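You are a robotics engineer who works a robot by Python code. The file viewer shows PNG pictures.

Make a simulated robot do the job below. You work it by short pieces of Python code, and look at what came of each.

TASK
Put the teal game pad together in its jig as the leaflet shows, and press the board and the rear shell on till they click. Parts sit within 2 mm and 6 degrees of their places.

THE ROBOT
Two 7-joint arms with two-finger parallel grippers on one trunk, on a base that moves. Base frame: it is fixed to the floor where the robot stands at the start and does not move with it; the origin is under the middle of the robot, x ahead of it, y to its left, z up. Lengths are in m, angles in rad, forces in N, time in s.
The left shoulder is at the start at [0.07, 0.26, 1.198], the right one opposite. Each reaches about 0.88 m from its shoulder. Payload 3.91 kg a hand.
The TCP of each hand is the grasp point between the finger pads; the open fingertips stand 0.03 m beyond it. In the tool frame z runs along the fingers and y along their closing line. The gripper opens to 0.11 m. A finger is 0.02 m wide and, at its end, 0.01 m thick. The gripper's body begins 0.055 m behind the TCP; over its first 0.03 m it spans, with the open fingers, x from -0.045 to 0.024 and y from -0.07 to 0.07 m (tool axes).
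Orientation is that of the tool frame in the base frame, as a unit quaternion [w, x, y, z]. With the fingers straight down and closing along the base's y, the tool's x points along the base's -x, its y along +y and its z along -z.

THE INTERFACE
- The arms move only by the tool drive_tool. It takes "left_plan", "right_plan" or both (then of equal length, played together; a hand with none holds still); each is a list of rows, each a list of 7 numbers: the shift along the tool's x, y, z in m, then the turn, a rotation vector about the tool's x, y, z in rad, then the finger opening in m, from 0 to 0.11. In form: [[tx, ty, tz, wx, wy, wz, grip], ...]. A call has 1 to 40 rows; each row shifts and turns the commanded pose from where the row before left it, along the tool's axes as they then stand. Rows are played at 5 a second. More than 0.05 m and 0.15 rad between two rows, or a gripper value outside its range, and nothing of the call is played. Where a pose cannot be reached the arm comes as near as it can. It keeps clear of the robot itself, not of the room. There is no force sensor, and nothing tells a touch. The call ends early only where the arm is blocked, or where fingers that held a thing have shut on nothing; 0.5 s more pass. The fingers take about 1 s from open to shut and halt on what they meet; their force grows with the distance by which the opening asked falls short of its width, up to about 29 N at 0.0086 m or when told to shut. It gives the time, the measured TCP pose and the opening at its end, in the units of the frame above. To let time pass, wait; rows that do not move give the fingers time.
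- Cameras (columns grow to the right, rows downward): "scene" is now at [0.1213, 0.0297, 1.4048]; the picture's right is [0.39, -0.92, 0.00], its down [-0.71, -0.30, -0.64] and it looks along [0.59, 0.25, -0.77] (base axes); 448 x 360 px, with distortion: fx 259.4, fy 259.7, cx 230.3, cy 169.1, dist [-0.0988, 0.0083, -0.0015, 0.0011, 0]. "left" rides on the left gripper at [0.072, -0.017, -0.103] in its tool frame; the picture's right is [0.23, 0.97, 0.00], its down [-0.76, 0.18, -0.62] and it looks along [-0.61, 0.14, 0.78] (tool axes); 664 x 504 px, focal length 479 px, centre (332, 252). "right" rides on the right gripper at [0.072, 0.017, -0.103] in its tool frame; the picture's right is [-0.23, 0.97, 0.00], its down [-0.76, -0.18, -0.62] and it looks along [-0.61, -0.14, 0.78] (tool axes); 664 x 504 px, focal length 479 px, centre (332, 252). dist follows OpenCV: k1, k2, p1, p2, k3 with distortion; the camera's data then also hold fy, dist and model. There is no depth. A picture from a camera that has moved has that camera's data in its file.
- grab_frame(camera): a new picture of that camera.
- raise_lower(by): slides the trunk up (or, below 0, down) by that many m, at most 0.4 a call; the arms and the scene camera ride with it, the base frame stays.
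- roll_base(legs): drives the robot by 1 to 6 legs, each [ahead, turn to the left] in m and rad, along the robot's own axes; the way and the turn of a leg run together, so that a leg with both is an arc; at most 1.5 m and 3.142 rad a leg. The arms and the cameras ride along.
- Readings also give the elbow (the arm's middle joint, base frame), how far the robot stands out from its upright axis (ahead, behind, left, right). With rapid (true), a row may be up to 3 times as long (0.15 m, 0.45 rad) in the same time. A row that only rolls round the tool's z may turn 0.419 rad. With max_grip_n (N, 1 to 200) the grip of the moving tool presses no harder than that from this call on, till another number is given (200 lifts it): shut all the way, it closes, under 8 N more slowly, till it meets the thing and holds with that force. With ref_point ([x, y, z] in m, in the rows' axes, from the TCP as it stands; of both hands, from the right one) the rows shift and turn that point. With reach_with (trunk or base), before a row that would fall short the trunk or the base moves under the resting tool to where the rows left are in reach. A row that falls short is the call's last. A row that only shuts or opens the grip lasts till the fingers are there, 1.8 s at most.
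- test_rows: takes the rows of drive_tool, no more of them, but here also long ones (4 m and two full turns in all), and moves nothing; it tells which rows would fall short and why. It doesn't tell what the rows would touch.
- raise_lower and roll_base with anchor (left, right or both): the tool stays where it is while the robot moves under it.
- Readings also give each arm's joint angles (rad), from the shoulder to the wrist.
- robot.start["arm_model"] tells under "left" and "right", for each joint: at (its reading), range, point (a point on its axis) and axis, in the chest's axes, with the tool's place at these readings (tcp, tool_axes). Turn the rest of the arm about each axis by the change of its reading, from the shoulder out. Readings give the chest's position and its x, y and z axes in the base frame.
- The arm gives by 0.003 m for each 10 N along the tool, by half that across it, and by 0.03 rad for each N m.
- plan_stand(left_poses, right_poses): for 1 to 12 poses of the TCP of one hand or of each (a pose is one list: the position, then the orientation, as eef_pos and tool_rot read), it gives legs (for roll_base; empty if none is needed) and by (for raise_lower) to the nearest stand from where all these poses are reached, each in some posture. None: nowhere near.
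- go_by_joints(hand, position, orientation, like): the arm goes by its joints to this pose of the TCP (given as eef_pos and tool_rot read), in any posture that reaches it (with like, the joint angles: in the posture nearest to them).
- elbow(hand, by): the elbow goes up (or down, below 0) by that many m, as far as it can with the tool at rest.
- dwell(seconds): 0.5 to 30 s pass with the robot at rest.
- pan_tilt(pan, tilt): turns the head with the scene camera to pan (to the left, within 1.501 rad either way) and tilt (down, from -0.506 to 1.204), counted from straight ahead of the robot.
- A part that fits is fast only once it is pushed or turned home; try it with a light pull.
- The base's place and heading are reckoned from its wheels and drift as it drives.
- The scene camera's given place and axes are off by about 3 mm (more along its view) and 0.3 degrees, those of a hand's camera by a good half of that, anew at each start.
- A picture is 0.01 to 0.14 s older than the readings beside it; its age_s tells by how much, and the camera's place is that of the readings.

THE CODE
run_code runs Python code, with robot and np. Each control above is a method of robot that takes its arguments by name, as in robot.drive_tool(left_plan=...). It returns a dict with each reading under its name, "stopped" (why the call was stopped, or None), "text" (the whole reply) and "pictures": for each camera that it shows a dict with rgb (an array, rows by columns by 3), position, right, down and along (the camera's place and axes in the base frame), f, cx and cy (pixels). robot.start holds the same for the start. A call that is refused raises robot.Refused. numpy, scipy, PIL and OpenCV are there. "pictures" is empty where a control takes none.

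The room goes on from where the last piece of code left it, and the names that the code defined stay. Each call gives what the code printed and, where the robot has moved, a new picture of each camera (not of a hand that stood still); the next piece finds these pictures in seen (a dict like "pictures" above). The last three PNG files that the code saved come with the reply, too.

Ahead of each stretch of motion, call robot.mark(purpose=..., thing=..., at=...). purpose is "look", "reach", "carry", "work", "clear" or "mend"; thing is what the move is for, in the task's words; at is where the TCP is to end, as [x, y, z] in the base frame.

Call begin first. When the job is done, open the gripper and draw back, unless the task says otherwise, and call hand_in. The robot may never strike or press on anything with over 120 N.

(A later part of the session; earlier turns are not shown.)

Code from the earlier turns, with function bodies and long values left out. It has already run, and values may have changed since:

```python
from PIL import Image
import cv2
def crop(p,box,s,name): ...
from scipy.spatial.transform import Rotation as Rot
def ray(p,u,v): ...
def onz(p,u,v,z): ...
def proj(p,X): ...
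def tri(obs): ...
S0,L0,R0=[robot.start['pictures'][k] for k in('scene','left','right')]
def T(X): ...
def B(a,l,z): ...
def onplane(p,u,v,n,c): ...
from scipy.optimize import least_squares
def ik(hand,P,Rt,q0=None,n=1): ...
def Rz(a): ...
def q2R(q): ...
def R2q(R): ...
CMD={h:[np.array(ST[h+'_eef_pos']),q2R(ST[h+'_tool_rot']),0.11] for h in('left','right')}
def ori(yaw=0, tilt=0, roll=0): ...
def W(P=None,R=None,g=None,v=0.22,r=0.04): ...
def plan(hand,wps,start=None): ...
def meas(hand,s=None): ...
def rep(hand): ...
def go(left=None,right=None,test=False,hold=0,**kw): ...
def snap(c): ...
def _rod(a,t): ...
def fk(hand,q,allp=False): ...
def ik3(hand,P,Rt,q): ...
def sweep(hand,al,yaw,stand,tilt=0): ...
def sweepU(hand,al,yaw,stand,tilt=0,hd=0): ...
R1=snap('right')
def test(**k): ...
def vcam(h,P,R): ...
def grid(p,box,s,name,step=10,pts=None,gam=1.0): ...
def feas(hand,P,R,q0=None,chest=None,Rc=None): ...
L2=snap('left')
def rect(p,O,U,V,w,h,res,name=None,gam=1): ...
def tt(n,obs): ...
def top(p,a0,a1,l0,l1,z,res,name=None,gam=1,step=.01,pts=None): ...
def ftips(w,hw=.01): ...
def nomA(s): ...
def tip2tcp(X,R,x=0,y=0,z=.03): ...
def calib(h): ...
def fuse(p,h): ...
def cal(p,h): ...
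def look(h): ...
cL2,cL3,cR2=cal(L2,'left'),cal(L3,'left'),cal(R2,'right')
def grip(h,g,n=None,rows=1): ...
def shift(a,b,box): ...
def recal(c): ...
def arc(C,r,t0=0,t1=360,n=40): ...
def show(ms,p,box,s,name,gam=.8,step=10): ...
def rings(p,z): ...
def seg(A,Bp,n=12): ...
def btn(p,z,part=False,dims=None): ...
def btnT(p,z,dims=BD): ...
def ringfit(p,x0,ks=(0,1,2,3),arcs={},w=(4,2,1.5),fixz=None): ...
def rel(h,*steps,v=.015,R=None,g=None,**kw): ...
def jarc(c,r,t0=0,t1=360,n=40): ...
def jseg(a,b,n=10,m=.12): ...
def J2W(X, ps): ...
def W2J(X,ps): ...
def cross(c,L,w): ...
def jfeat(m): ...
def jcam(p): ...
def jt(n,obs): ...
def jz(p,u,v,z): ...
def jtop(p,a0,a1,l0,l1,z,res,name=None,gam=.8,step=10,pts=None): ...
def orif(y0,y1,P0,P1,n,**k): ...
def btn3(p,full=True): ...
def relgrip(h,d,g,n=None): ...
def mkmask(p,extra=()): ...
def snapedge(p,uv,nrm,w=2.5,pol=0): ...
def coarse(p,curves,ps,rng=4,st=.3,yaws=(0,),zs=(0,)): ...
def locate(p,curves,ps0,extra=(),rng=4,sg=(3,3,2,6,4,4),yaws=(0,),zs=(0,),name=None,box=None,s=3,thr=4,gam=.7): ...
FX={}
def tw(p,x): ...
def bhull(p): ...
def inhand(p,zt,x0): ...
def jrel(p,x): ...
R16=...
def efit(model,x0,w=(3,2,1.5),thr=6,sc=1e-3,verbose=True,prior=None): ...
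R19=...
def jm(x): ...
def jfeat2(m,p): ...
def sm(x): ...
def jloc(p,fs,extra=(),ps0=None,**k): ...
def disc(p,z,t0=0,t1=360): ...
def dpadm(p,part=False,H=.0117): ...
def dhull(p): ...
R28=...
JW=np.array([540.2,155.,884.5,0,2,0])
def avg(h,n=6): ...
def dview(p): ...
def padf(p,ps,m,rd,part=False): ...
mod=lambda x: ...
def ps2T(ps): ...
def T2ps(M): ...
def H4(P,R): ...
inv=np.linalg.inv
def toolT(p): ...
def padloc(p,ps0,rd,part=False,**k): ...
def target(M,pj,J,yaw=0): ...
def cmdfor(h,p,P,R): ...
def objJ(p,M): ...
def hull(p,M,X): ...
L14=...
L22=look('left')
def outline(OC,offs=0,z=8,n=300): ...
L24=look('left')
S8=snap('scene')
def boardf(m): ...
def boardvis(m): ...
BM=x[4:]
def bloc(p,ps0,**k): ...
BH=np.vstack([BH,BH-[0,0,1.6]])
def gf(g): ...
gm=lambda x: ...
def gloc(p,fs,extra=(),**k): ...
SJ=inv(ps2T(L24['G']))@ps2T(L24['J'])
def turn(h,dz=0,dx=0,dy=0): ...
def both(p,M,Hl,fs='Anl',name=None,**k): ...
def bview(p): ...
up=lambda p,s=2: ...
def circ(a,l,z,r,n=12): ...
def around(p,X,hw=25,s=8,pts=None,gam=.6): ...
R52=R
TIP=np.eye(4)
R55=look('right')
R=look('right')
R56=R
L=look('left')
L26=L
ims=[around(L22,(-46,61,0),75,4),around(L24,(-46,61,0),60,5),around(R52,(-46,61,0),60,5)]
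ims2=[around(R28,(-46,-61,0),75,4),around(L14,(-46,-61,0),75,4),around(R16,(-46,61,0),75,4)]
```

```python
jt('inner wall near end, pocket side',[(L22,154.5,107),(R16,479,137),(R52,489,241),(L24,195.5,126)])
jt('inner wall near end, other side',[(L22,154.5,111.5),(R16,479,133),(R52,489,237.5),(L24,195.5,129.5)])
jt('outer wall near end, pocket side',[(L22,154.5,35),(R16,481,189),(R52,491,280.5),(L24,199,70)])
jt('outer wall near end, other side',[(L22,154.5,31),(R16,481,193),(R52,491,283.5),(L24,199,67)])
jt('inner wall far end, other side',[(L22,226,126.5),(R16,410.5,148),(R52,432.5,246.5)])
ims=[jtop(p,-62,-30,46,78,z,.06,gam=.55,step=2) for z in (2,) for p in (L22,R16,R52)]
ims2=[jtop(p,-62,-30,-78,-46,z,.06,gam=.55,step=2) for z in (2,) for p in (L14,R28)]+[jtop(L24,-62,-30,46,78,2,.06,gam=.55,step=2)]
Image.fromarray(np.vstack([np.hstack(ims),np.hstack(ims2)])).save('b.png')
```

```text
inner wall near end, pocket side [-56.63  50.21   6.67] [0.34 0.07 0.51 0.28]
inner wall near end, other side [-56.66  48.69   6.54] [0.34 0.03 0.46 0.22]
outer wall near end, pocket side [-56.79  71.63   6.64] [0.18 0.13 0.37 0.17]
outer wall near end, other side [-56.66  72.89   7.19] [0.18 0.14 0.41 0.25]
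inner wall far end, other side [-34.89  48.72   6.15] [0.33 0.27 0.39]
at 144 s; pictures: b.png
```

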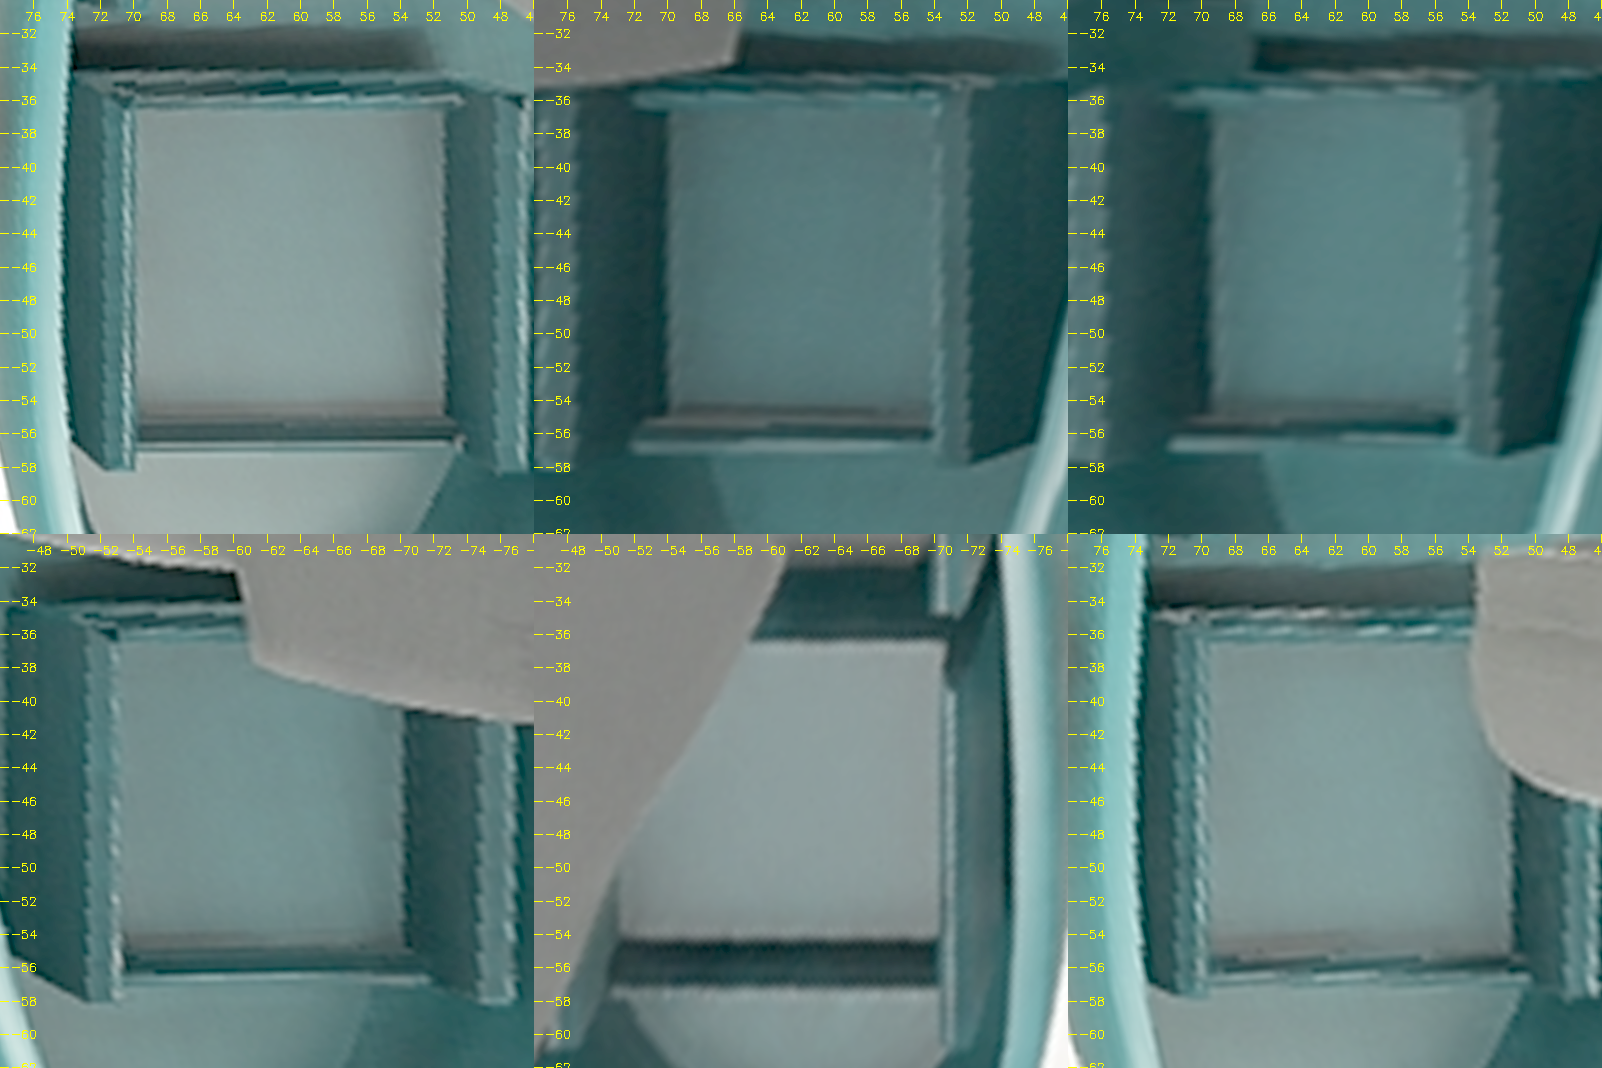

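```python
from scipy.spatial import ConvexHull
def fib(n):
    i=np.arange(n)+.5;ph=np.arccos(1-2*i/n);th=np.pi*(1+5**.5)*i;return np.stack([np.cos(th)*np.sin(ph),np.sin(th)*np.sin(ph),np.cos(ph)],1)
SP=fib(1500)
def rbox(d,r):
    return np.sign(SP)*(np.array(d)/2-r)+SP*r+[0,0,d[2]/2]
ANG=np.linspace(0,2*np.pi,1440,endpoint=False);ND=np.stack([np.cos(ANG),np.sin(ANG)],1)
def hullpts(uv,ds=2.):
    H=uv[ConvexHull(uv).vertices];H=np.vstack([H,H[:1]]);s=np.r_[0,np.cumsum(np.linalg.norm(np.diff(H,axis=0),axis=1))]
    t=np.arange(0,s[-1],ds);return np.stack([np.interp(t,s,H[:,0]),np.interp(t,s,H[:,1])],1)
def sfit(model,x0,masks,w=(6,3,2,1.5),thr=5,prior=None,name=None):
    # model(x)-> list of (pic, world pts) convex bodies
    x=np.array(x0,float)
    for ww in w:
        obs=[]
        for (p,X),mk in zip(model(x),masks(x)):
            q=dict(p);q['mask']=mkmask(p,mk);uv=hullpts(proj(p,X));t=np.roll(uv,-1,0)-np.roll(uv,1,0);n=np.stack([t[:,1],-t[:,0]],1);n/=np.linalg.norm(n,axis=1)[:,None]
            e,g=snapedge(q,uv,n,ww,0);obs.append(e[g>thr])
        def res(y):
            out=[]
            for (p,X),e in zip(model(y),obs):
                eq=ConvexHull(proj(p,X)).equations;out.append((e@eq[:,:2].T+eq[:,2]).max(1))
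            return np.concatenate(out)
        def f(y):
            r=res(y);s=max(.4,ww/5);r=np.sign(r)*s*np.sqrt(np.log1p((r/s)**2));return r if prior is None else np.r_[r,prior(y)]
        xb=x.copy();x=xb+least_squares(lambda d:f(xb+d-1),np.ones(len(x)),diff_step=1e-3).x-1
    print('fit',x.round(2),'n',len(res(x)),'med',np.median(abs(res(x))).round(2))
    if name:
        ims=[]
        for (p,X),e in zip(model(x),obs):
            uv=hullpts(proj(p,X));c=uv.mean(0).astype(int);hw=int(np.ptp(uv,axis=0).max()/2+20)
            ims.append(cv2.resize(grid(p,(c[0]-hw,c[1]-hw,c[0]+hw,c[1]+hw),350/hw,None,pts=[uv,e],gam=.6),(700,700)))
        Image.fromarray(np.hstack(ims)).save(name)
    return x
def cylx(x0,x1,r,z):return np.array([(x,r*np.cos(t),z+r*np.sin(t)) for x in(x0,x1) for t in np.linspace(0,6.28,16)])
MEX=[cylx(8,21,7.5,9),cylx(-14,-8,7.5,9)]
x0=[427,446,858.5,np.radians(-102)*1e3,18,19,18,2]
mm=lambda x:[(L26,J2W(rbox(x[4:7],x[7]),[*x[:4],0,0]))]
xm=sfit(mm,x0,lambda x:[[J2W(c,[*x[:4],0,0]) for c in MEX]],prior=lambda y:[(y[2]-858.5)*5],name='a.png')
```

```text
fit [  428.72   447.01   858.5  -1821.76    17.9     19.87    19.97     2.84] n 65 med 0.07
at 144 s; pictures: a.png
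```

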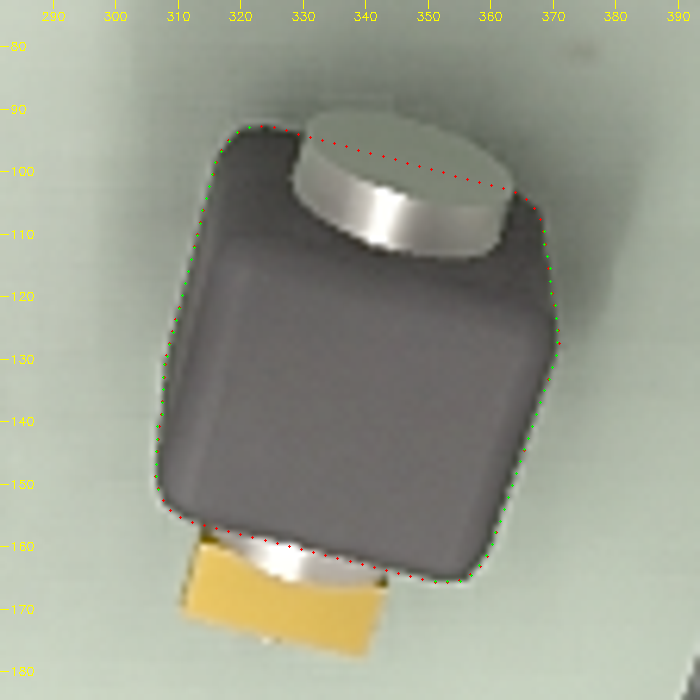

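```python
a=top(S8,.50,.76,-.63,-.39,.868,.0004,gam=.8,step=.02);b=top(R1,.50,.76,-.63,-.39,.868,.0004,gam=.8,step=.02);c=top(R0,.50,.76,-.63,-.39,.868,.0004,gam=.8,step=.02)
Image.fromarray(np.hstack([a,b,c])).save('a.png')
```

```text
at 144 s; pictures: a.png
```

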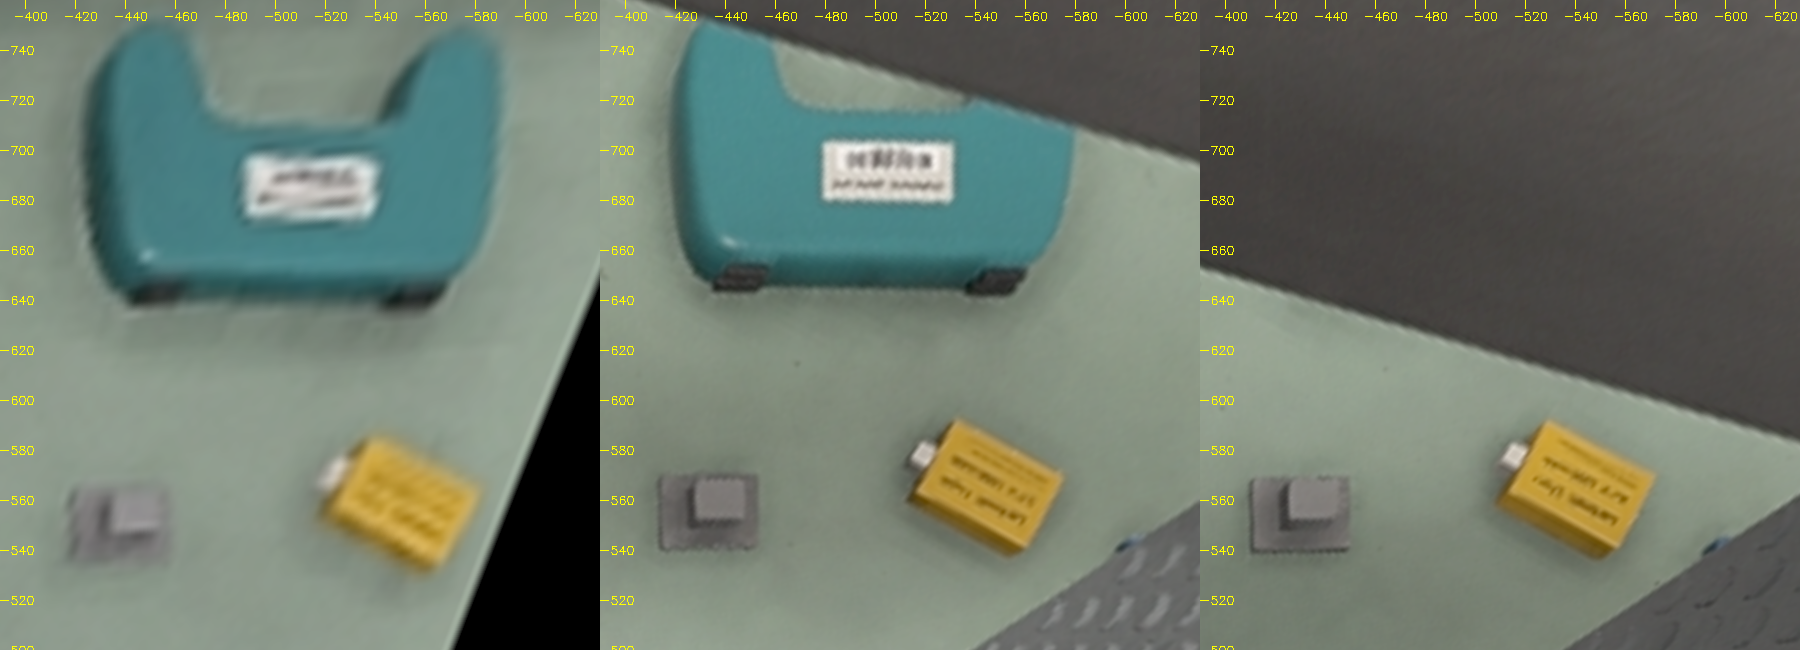

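```python
Pl,Rl=cmdfor('left',L26,B(.4287,.4470,.900),ori(np.degrees(xm[3]*1e-3)))
P0=CMD['right'][0].copy();Pb=B(.560,-.548,.955)
wr=[W(P0+B(0,0,.03),None,.056,v=.1,r=.01),W(P0+B(0,-.05,.075),ori(88),.056,v=.2),W(B(.555,-.48,1.0),ori(64),.056),W(Pb,ori(62.4),.056,v=.15)]
wl=[W(Pl+B(0,0,.015),Rl,.034,v=.05,r=.005),W(Pl,Rl,.034,v=.03)]
o=go(left=wl,right=wr,test=True)
if o['text'].count('every row')>=1 and 'short' not in o['text']:
    robot.mark(purpose='reach',thing='motor',at=Pl.tolist())
    o=go(left=wl,right=wr)
    L27=look('left');R58=look('right')
    def mloc(p,ps0,name='a.png',sg=(5,5,5,50,5,5),w=(6,3,2,1.5)):
        ps0=np.r_[ps0,np.zeros(6-len(ps0))];T0=ps2T(ps0)
        f=lambda x:T2ps(T0@H4(np.array(x[:3])*1e-3,Rot.from_rotvec(np.array([x[4],x[5],x[3]])*1e-3).as_matrix()))
        x=sfit(lambda x:[(p,J2W(rbox((18,20,20),3),f(x)))],np.zeros(6),lambda x:[[J2W(c,f(x)) for c in MEX]],w=w,prior=lambda y:y/np.array(sg)*.4,name=name)
        p['O']=f(x);M=inv(toolT(p))@ps2T(p['O']);print('pose',p['O'].round(1),'in tool',M[:3,3]*1e3,'axis',M[:3,2],'x',M[:3,0]);return M
    M=mloc(L27,xm[:4])
```

```text
20 rows: every row is in reach
left t 148.2 T [0.4285 0.4474 0.9001] err mm [-0.8639  0.6994 -0.6261] rot err deg [ 0.27 -0.1   0.07] w 0.0332 q [1.599, 0.846, -2.169, 1.871, -1.011, -0.147, 0.52] elbow [0.2886 0.5807 1.2927] chest z 1.3057
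right t 148.2 T [ 0.5584 -0.5457  0.9529] err mm [-1.6293  2.3469 -2.1   ] rot err deg [0.   0.   0.04] w 0.0565 q [1.766, 1.41, -2.136, 1.562, -1.197, 0.037, 0.836] elbow [ 0.3447 -0.5863  1.3035] chest z 1.3057
fused-cmd mm [-0.8  0.4 -0.7] deg [ 0.24 -0.09  0.09]
fused-cmd mm [-1.9  2.4 -1.1] deg [ 0.05  0.03 -0.01]
fit [-0.21 -0.3  -0.47  4.88  1.51  1.99] n 76 med 0.1
pose [  428.5   447.3   858.  -1816.9     2.9     0. ] in tool [-0.0019 -0.2059 41.9944] axis [ 0.0002 -0.0015 -1.    ] x [-1.      0.0066 -0.0002]
at 148 s; pictures: scene, right, left, a.png
```

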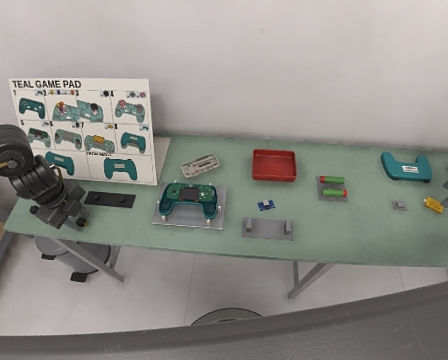

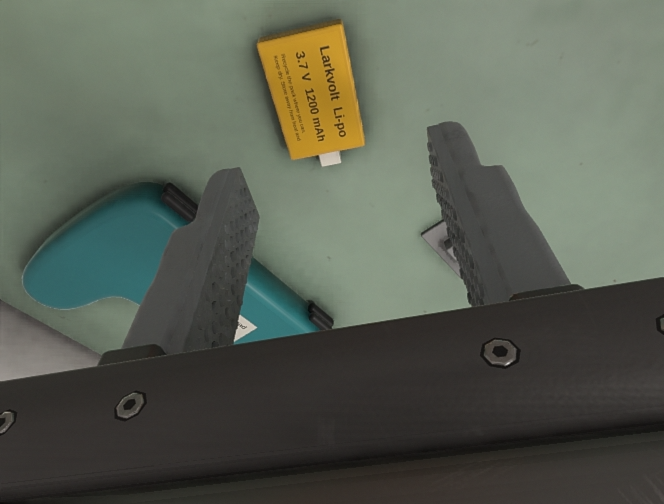

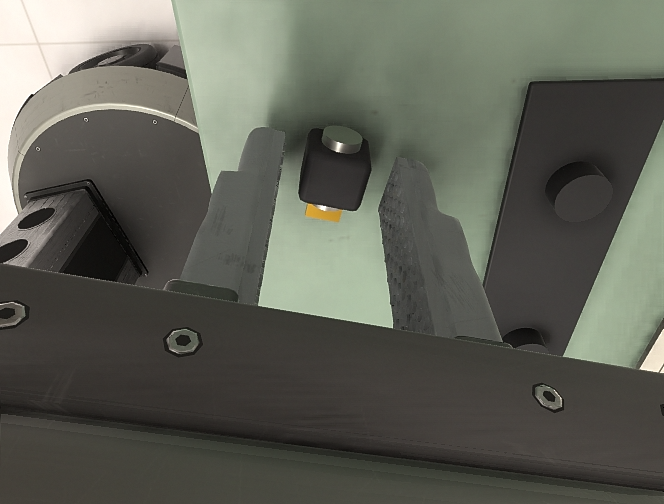

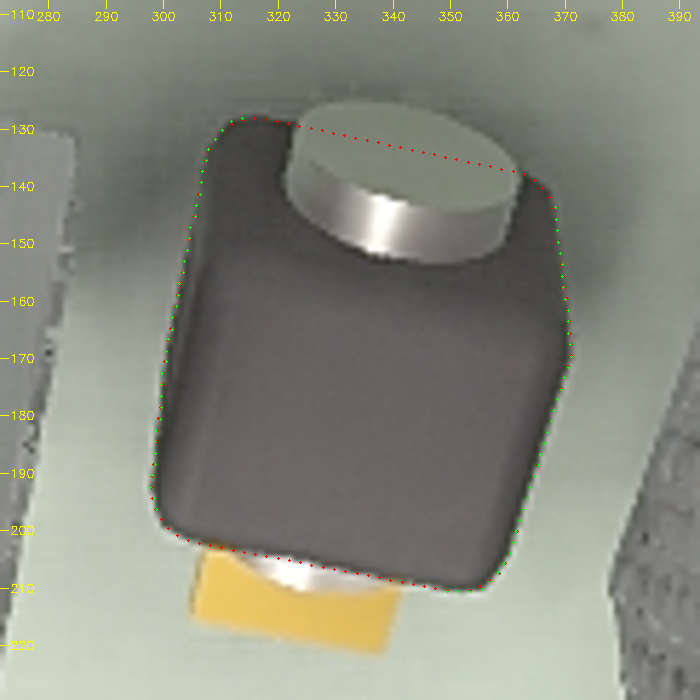

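```python
Image.fromarray(np.vstack([np.hstack([globals()[k]['rgb'] for k in r]) for r in (('L0','L1','L2'),('L3','L4','L5'))])).save('a.png')
Image.fromarray(np.vstack([np.hstack([globals()[k]['rgb'] for k in r]) for r in (('L6','L7','L8'),('L9','L10','L11'))])).save('b.png')
```

```text
at 148 s; pictures: a.png, b.png
```

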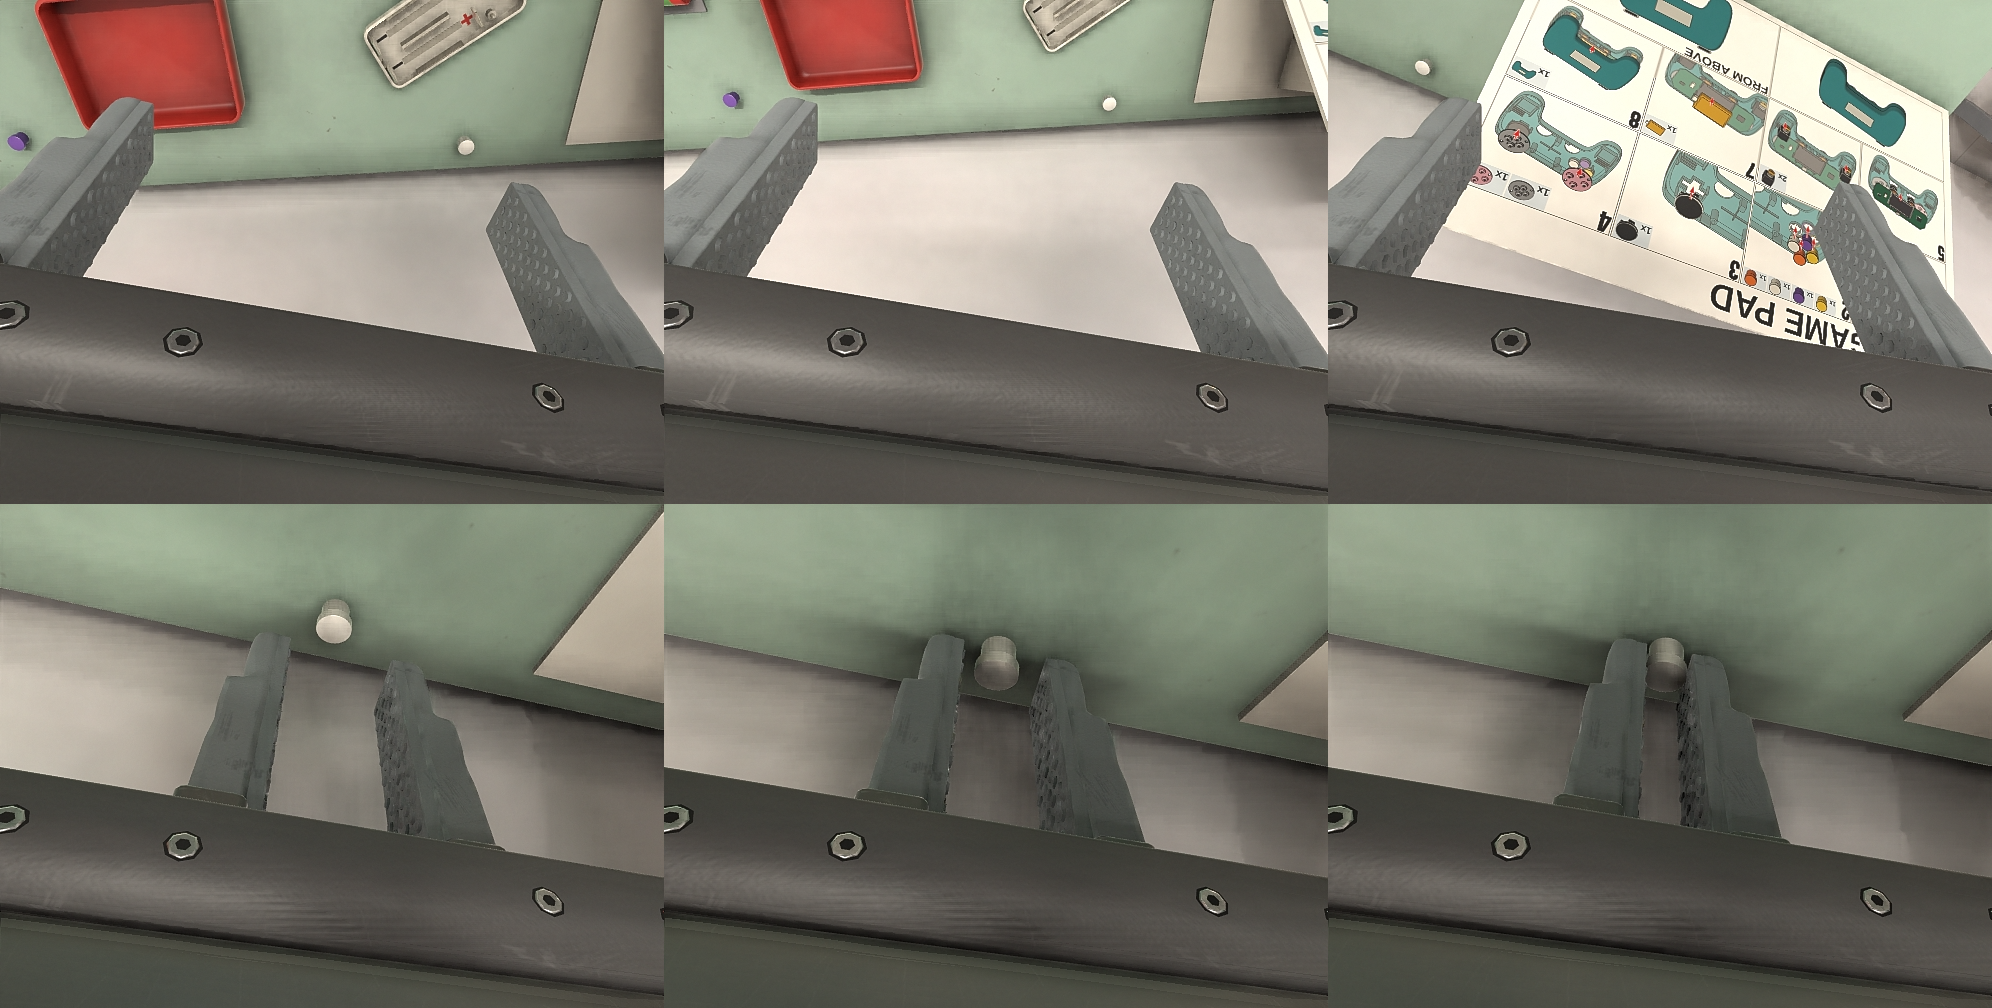

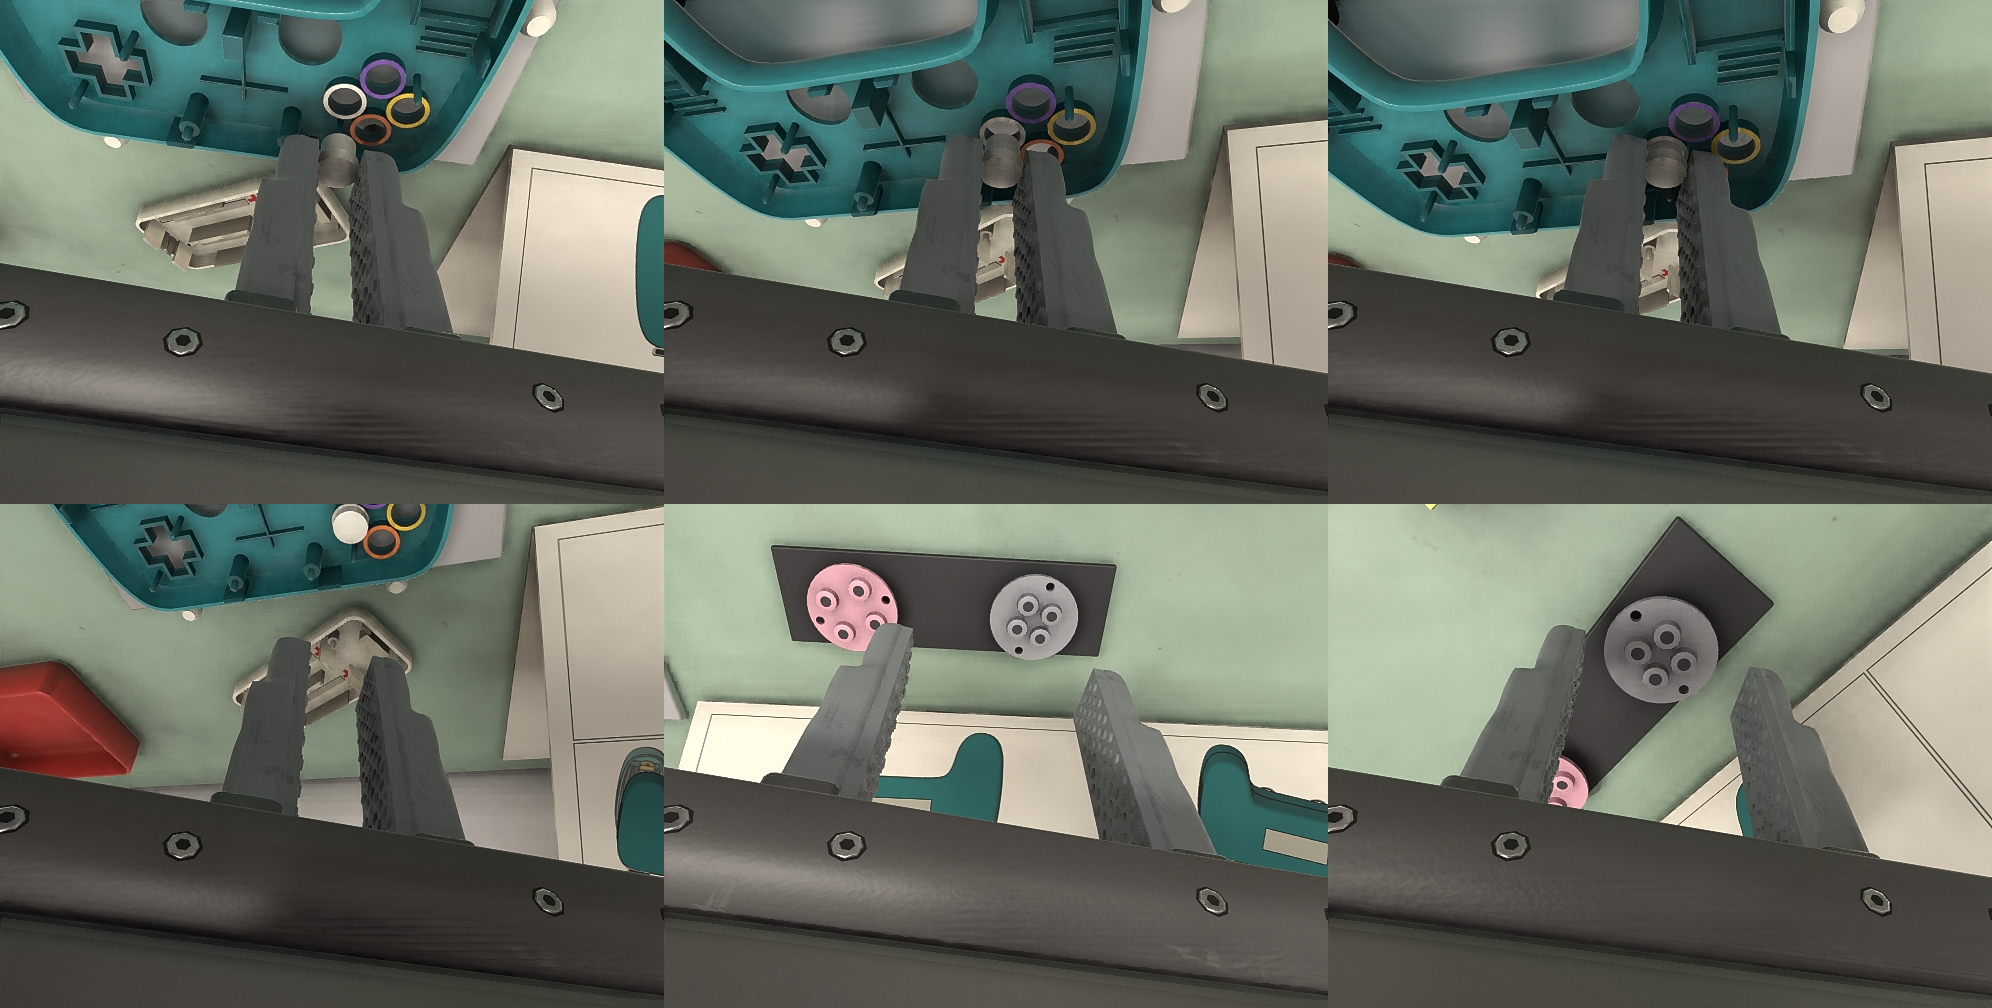

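```python
im=Image.fromarray(L2['rgb']).crop((180,0,550,210)).resize((1850,1050),Image.LANCZOS).rotate(180);im.save('a.png')
```

```text
at 148 s; pictures: a.png
```

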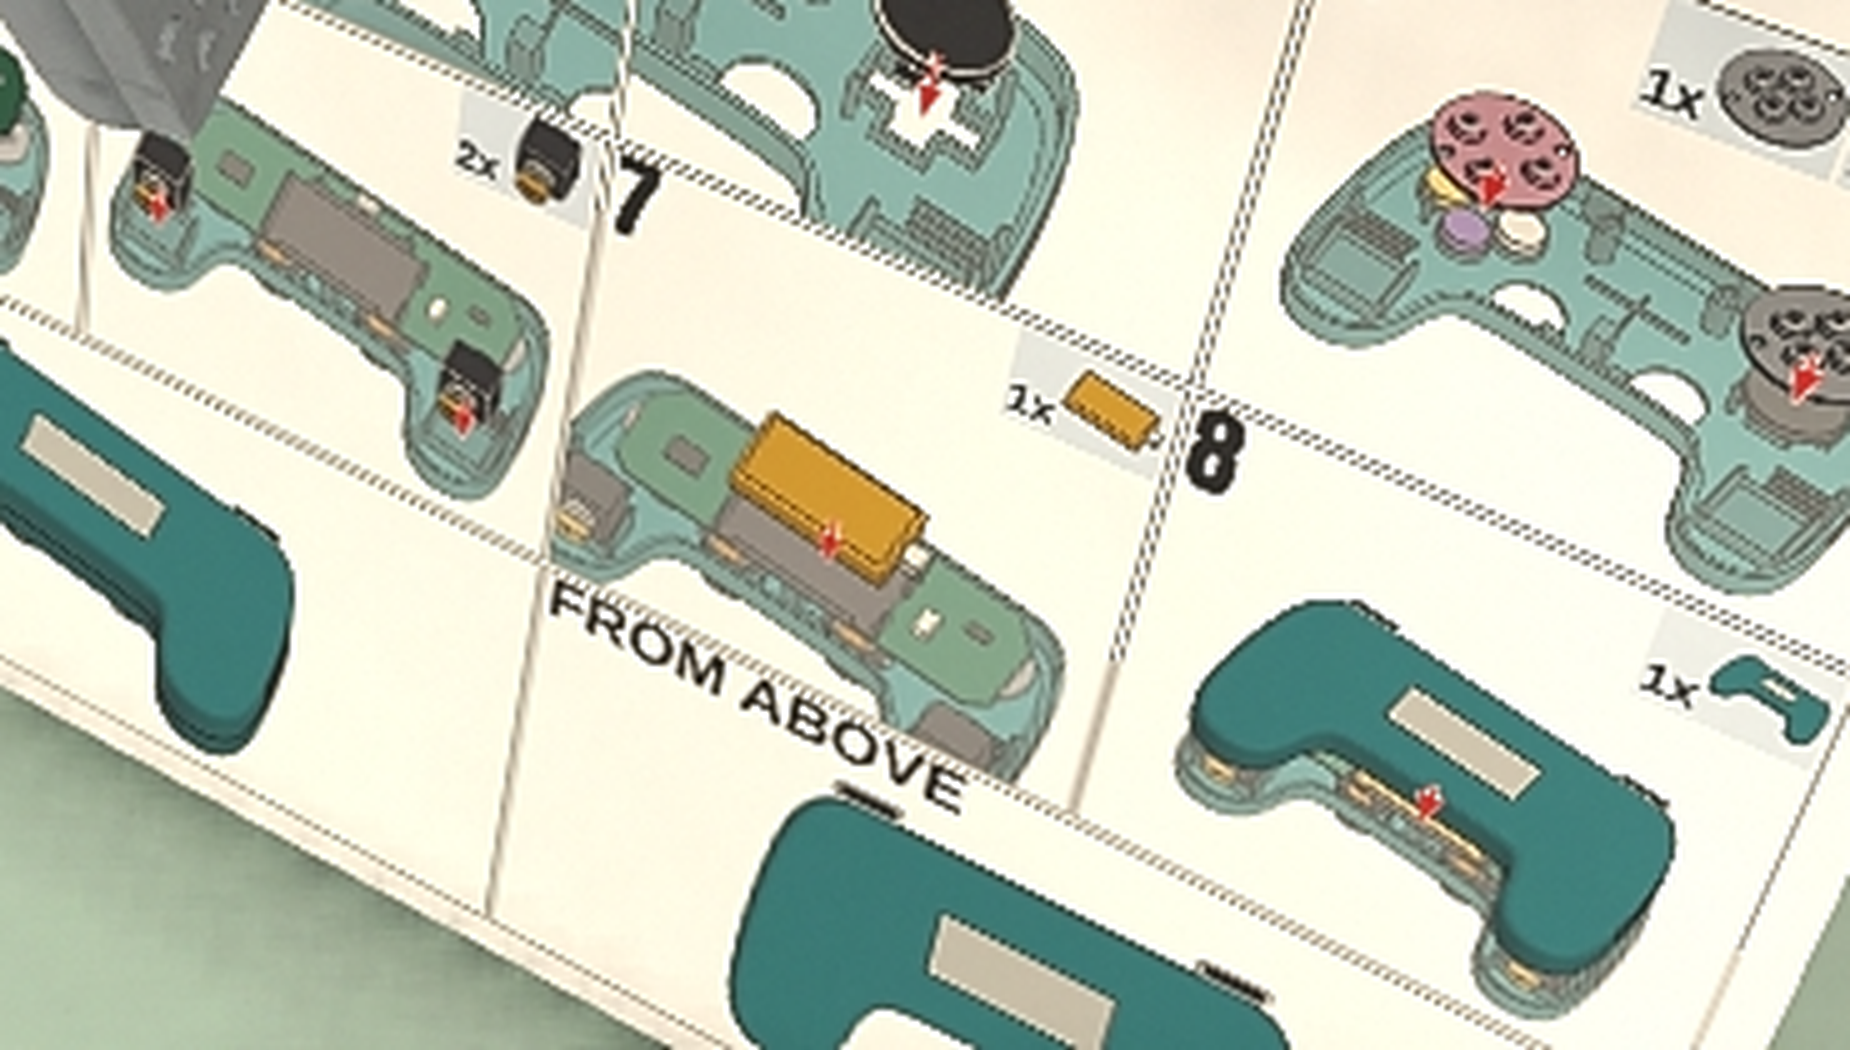

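```python
grip('left',0,n=10)
L28=look('left');MM=mloc(L28,L27['O'],sg=(1,1,.3,20,5,5))
JC=np.r_[JW[:3],-6,0,0]
Pt,Rt=target(MM,(-45.9,-60.9,17),JC,np.pi)
P0=CMD['left'][0].copy();Pt=Pt+B(.0006,-.0003,.0007)
wl=[W(P0+B(0,0,.035),None,0,v=.1,r=.015),W(B(.44,.38,.975),ori(-120),0),W(Pt+B(-.005,.04,.035),ori(-178),0,r=.03),W(Pt,Rt,0,v=.08)]
o=go(left=wl,test=True)
if 'every row' in o['text']:
    robot.mark(purpose='carry',thing='motor',at=(Pt-B(0,0,.017)).tolist())
    o=go(left=wl);L29=look('left');M2=mloc(L29,T2ps(toolT(L29)@MM),sg=(1,.3,.5,10,5,20),w=(2,1.5));Image.fromarray(up(L29)).save('b.png')
```

```text
left t 149.8 T [0.4284 0.4469 0.8998] err mm [-1.0027  0.219  -0.9261] rot err deg [ 0.22 -0.    0.07] w 0.0193 q [1.597, 0.846, -2.168, 1.871, -1.012, -0.147, 0.52] elbow [0.2886 0.5807 1.2927] chest z 1.3057
fused-cmd mm [-0.9 -0.1 -1. ] deg [0.23 0.   0.08]
fit [ 0.05  0.16  0.06 -7.38  0.33  0.45] n 4 med 0.14
pose [  428.6   447.2   858.1 -1824.3     3.5     0.1] in tool [ 0.5059  0.0141 41.6428] axis [-0.0008 -0.0034 -1.    ] x [-1.     -0.0007  0.0008]
16 rows: every row is in reach
left t 153.5 T [0.4932 0.0947 0.944 ] err mm [-0.8846  0.7622  0.157 ] rot err deg [ 0.03 -0.08  0.17] w 0.0192 q [1.644, -0.045, -2.032, 1.712, -1.105, 0.009, -0.035] elbow [0.4548 0.3012 1.316 ] chest z 1.302
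fused-cmd mm [ 0.1  1.  -0.1] deg [-0.03 -0.08  0.19]
fit [ 0.09 -0.15  0.11 -2.13  0.54  6.98] n 3 med 0.09
pose [ 494.6   95.2  902.2 3136.7  -13.     1.8] in tool [ 0.4159 -0.1335 41.5342] axis [-0.0078 -0.0039 -1.    ] x [-1.     -0.0028  0.0078]
at 154 s; pictures: scene, left, a.png, b.png
```

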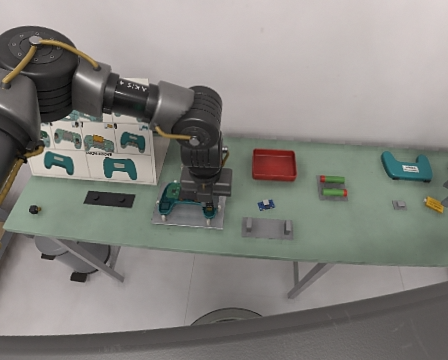

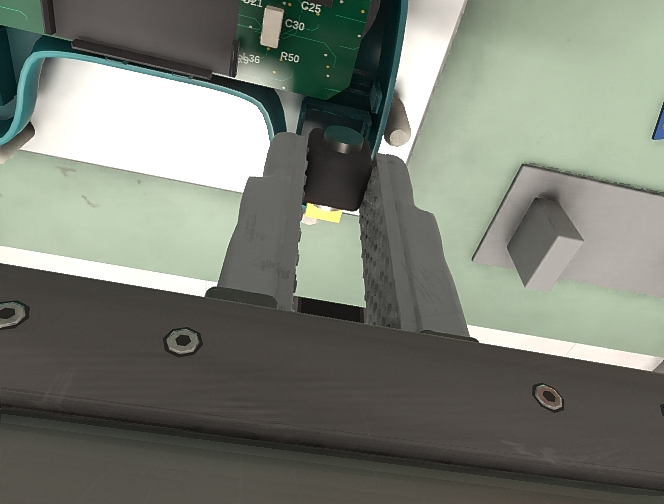

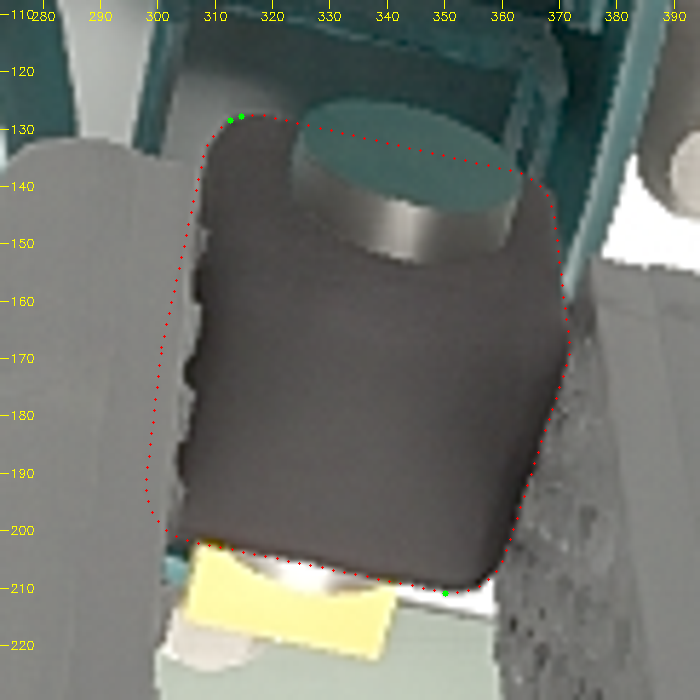

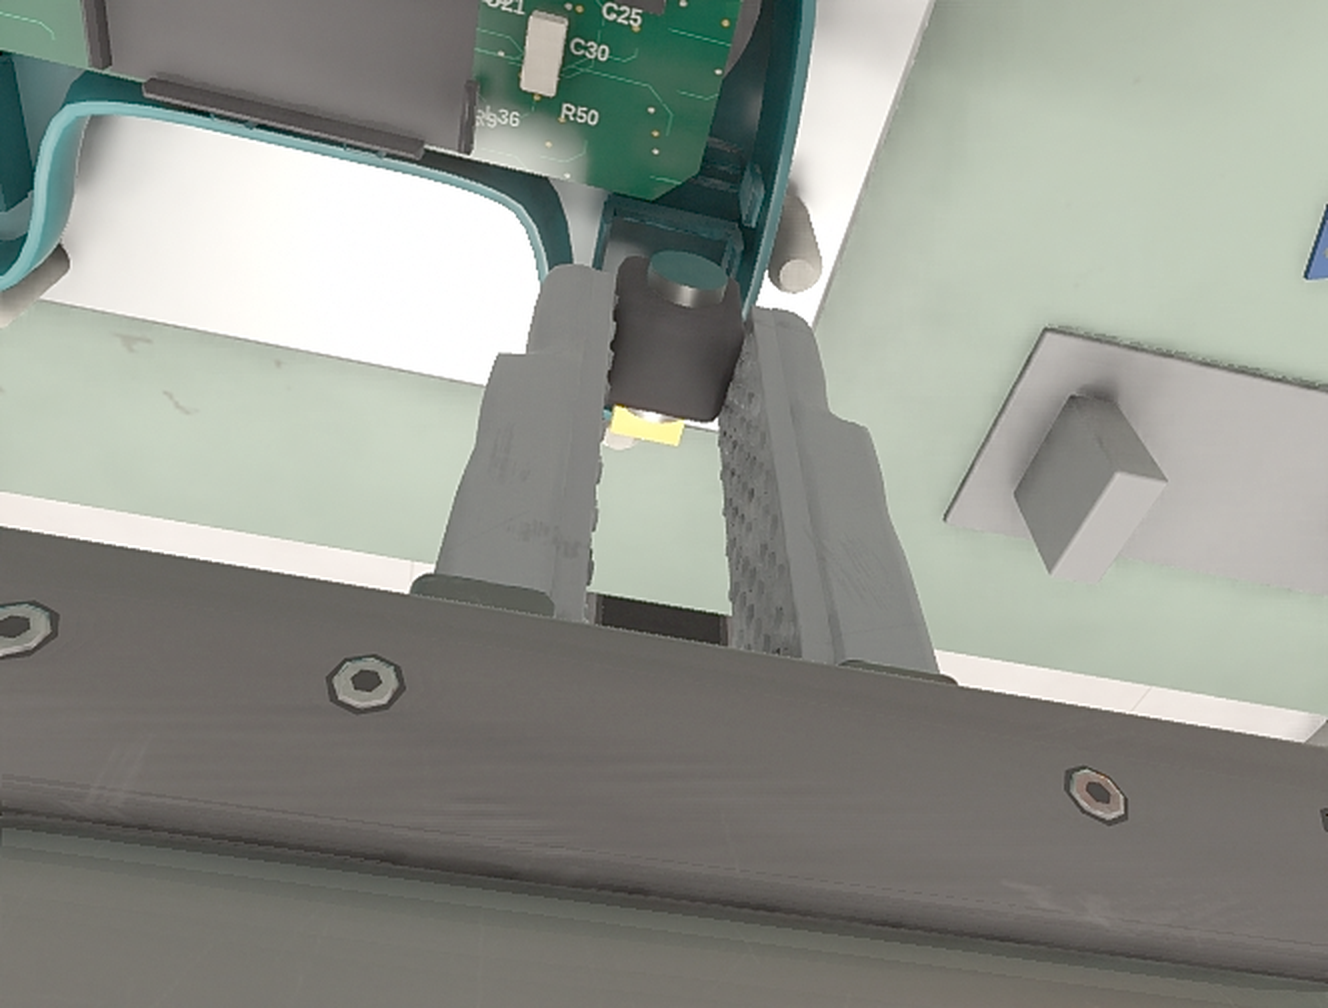

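```python
print(np.array(BH)); print([c.shape for c in FX['I']],[c.shape for c in FX['E']])
ZB=12.6
BF=[c+[0,0,ZB] for c in boardf(BM)[2:]]
MH=[(x,y,z) for x in(-13,20) for y in(-10,10) for z in(0,20)]
def sloc(p,extra=(),ps0=None,rng=3,sg=(3,3,1.,10,3,3),name='a.png',rim='IE',more=(),zs=(0,),board=True,yaws=(0,),box=(0,0,664,330),s=2.6):
    ps0=np.array(JC if ps0 is None else ps0,float)
    q2=dict(p);q2['mask']=mkmask(p,extra)
    bo=[(a,l,z) for a,l in((18,54),(7,62),(-22,62),(-28,56)) for l in(l,-l) for z in(11,12.6)]
    tr=[(a,l,z) for a in(-29,9) for l in(-27,27) for z in(12,18)]
    q1=dict(p);q1['mask']=mkmask(p,list(extra)+[J2W(bo,ps0),J2W(tr,ps0)])
    C1=[c for k in rim for c in FX[k]];C2=(BF if board else [])+list(more)
    x0=coarse(q2,C1+C2,ps0,rng,yaws=yaws,zs=zs) if rng else ps0
    mod=lambda x:[(q1,J2W(c,x)) for c in C1]+[(q2,J2W(c,x)) for c in C2]
    x=efit(mod,x0,w=(2,1.5,1.25),thr=4,sc=1,prior=lambda y:(y-np.r_[x0[:2],ps0[2:]])/np.array(sg)*.4,verbose=False)
    print('J',x.round(2),'med',efit.med,efit.n);p['J']=x
    if name:
        P=[]
        for q,C in((q1,C1),(q2,C2)):
            if not C:continue
            uv=proj(q,J2W(np.vstack(C),x));u=np.clip(uv.round().astype(int),0,[663,503]);P.append(uv[q['mask'][u[:,1],u[:,0]]==0])
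        grid(p,box,s,name,20,pts=P,gam=.6)
    return x
def pock(s):return np.vstack([jseg((-35,s*l,6.6),(-56.7,s*l,6.6),14,0) for l in(48.7,50.2,71.6,73)]+[jseg((a,s*50.6,z),(a,s*71.2,z),14,0) for a,z in((-36.5,2.4),(-55.4,2.4),(-55.4,.3))])
MM=H4(np.array([.3,-.1,41.8])*1e-3,np.diag([-1.,1,-1]))
sloc(L29,hull(L29,MM,MH),zs=(-1,0,1))
def mrep(p,s):
    G=inv(ps2T(p['J']))@toolT(p)@MM@H4(np.zeros(3),Rz(np.pi));print('motor-pocket',(G[:3,3]*1e3-[-45.9,s*60.9,0]).round(2),np.degrees(Rot.from_matrix(G[:3,:3]).as_rotvec()).round(2))
    grid(p,(270,85,410,235),7,'b.png',pts=[proj(p,J2W(pock(s),p['J'])),hullpts(proj(p,hull(p,MM,rbox((18,20,20),3))[0]),3)],gam=.5)
mrep(L29,-1)
```

```text
[[ 18.   54.    0. ]
 [  7.   62.    0. ]
 [-22.   62.    0. ]
 [-28.   56.    0. ]
 [-29.5  22.    4. ]
 [ 18.  -54.    0. ]
 [  7.  -62.    0. ]
 [-22.  -62.    0. ]
 [-28.  -56.    0. ]
 [-29.5 -22.    4. ]
 [ 18.   54.   -1.6]
 [  7.   62.   -1.6]
 [-22.   62.   -1.6]
 [-28.   56.   -1.6]
 [-29.5  22.    2.4]
 [ 18.  -54.   -1.6]
 [  7.  -62.   -1.6]
 [-22.  -62.   -1.6]
 [-28.  -56.   -1.6]
 [-29.5 -22.    2.4]]
[(160, 3), (160, 3)] [(160, 3), (160, 3)]
J [538.11 157.35 884.02  -1.58  -1.16  -0.78] med 0.2 240
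motor-pocket [ 2.37 -1.37 17.85] [ 0.23  0.01 -0.02]
at 154 s; pictures: a.png, b.png
```

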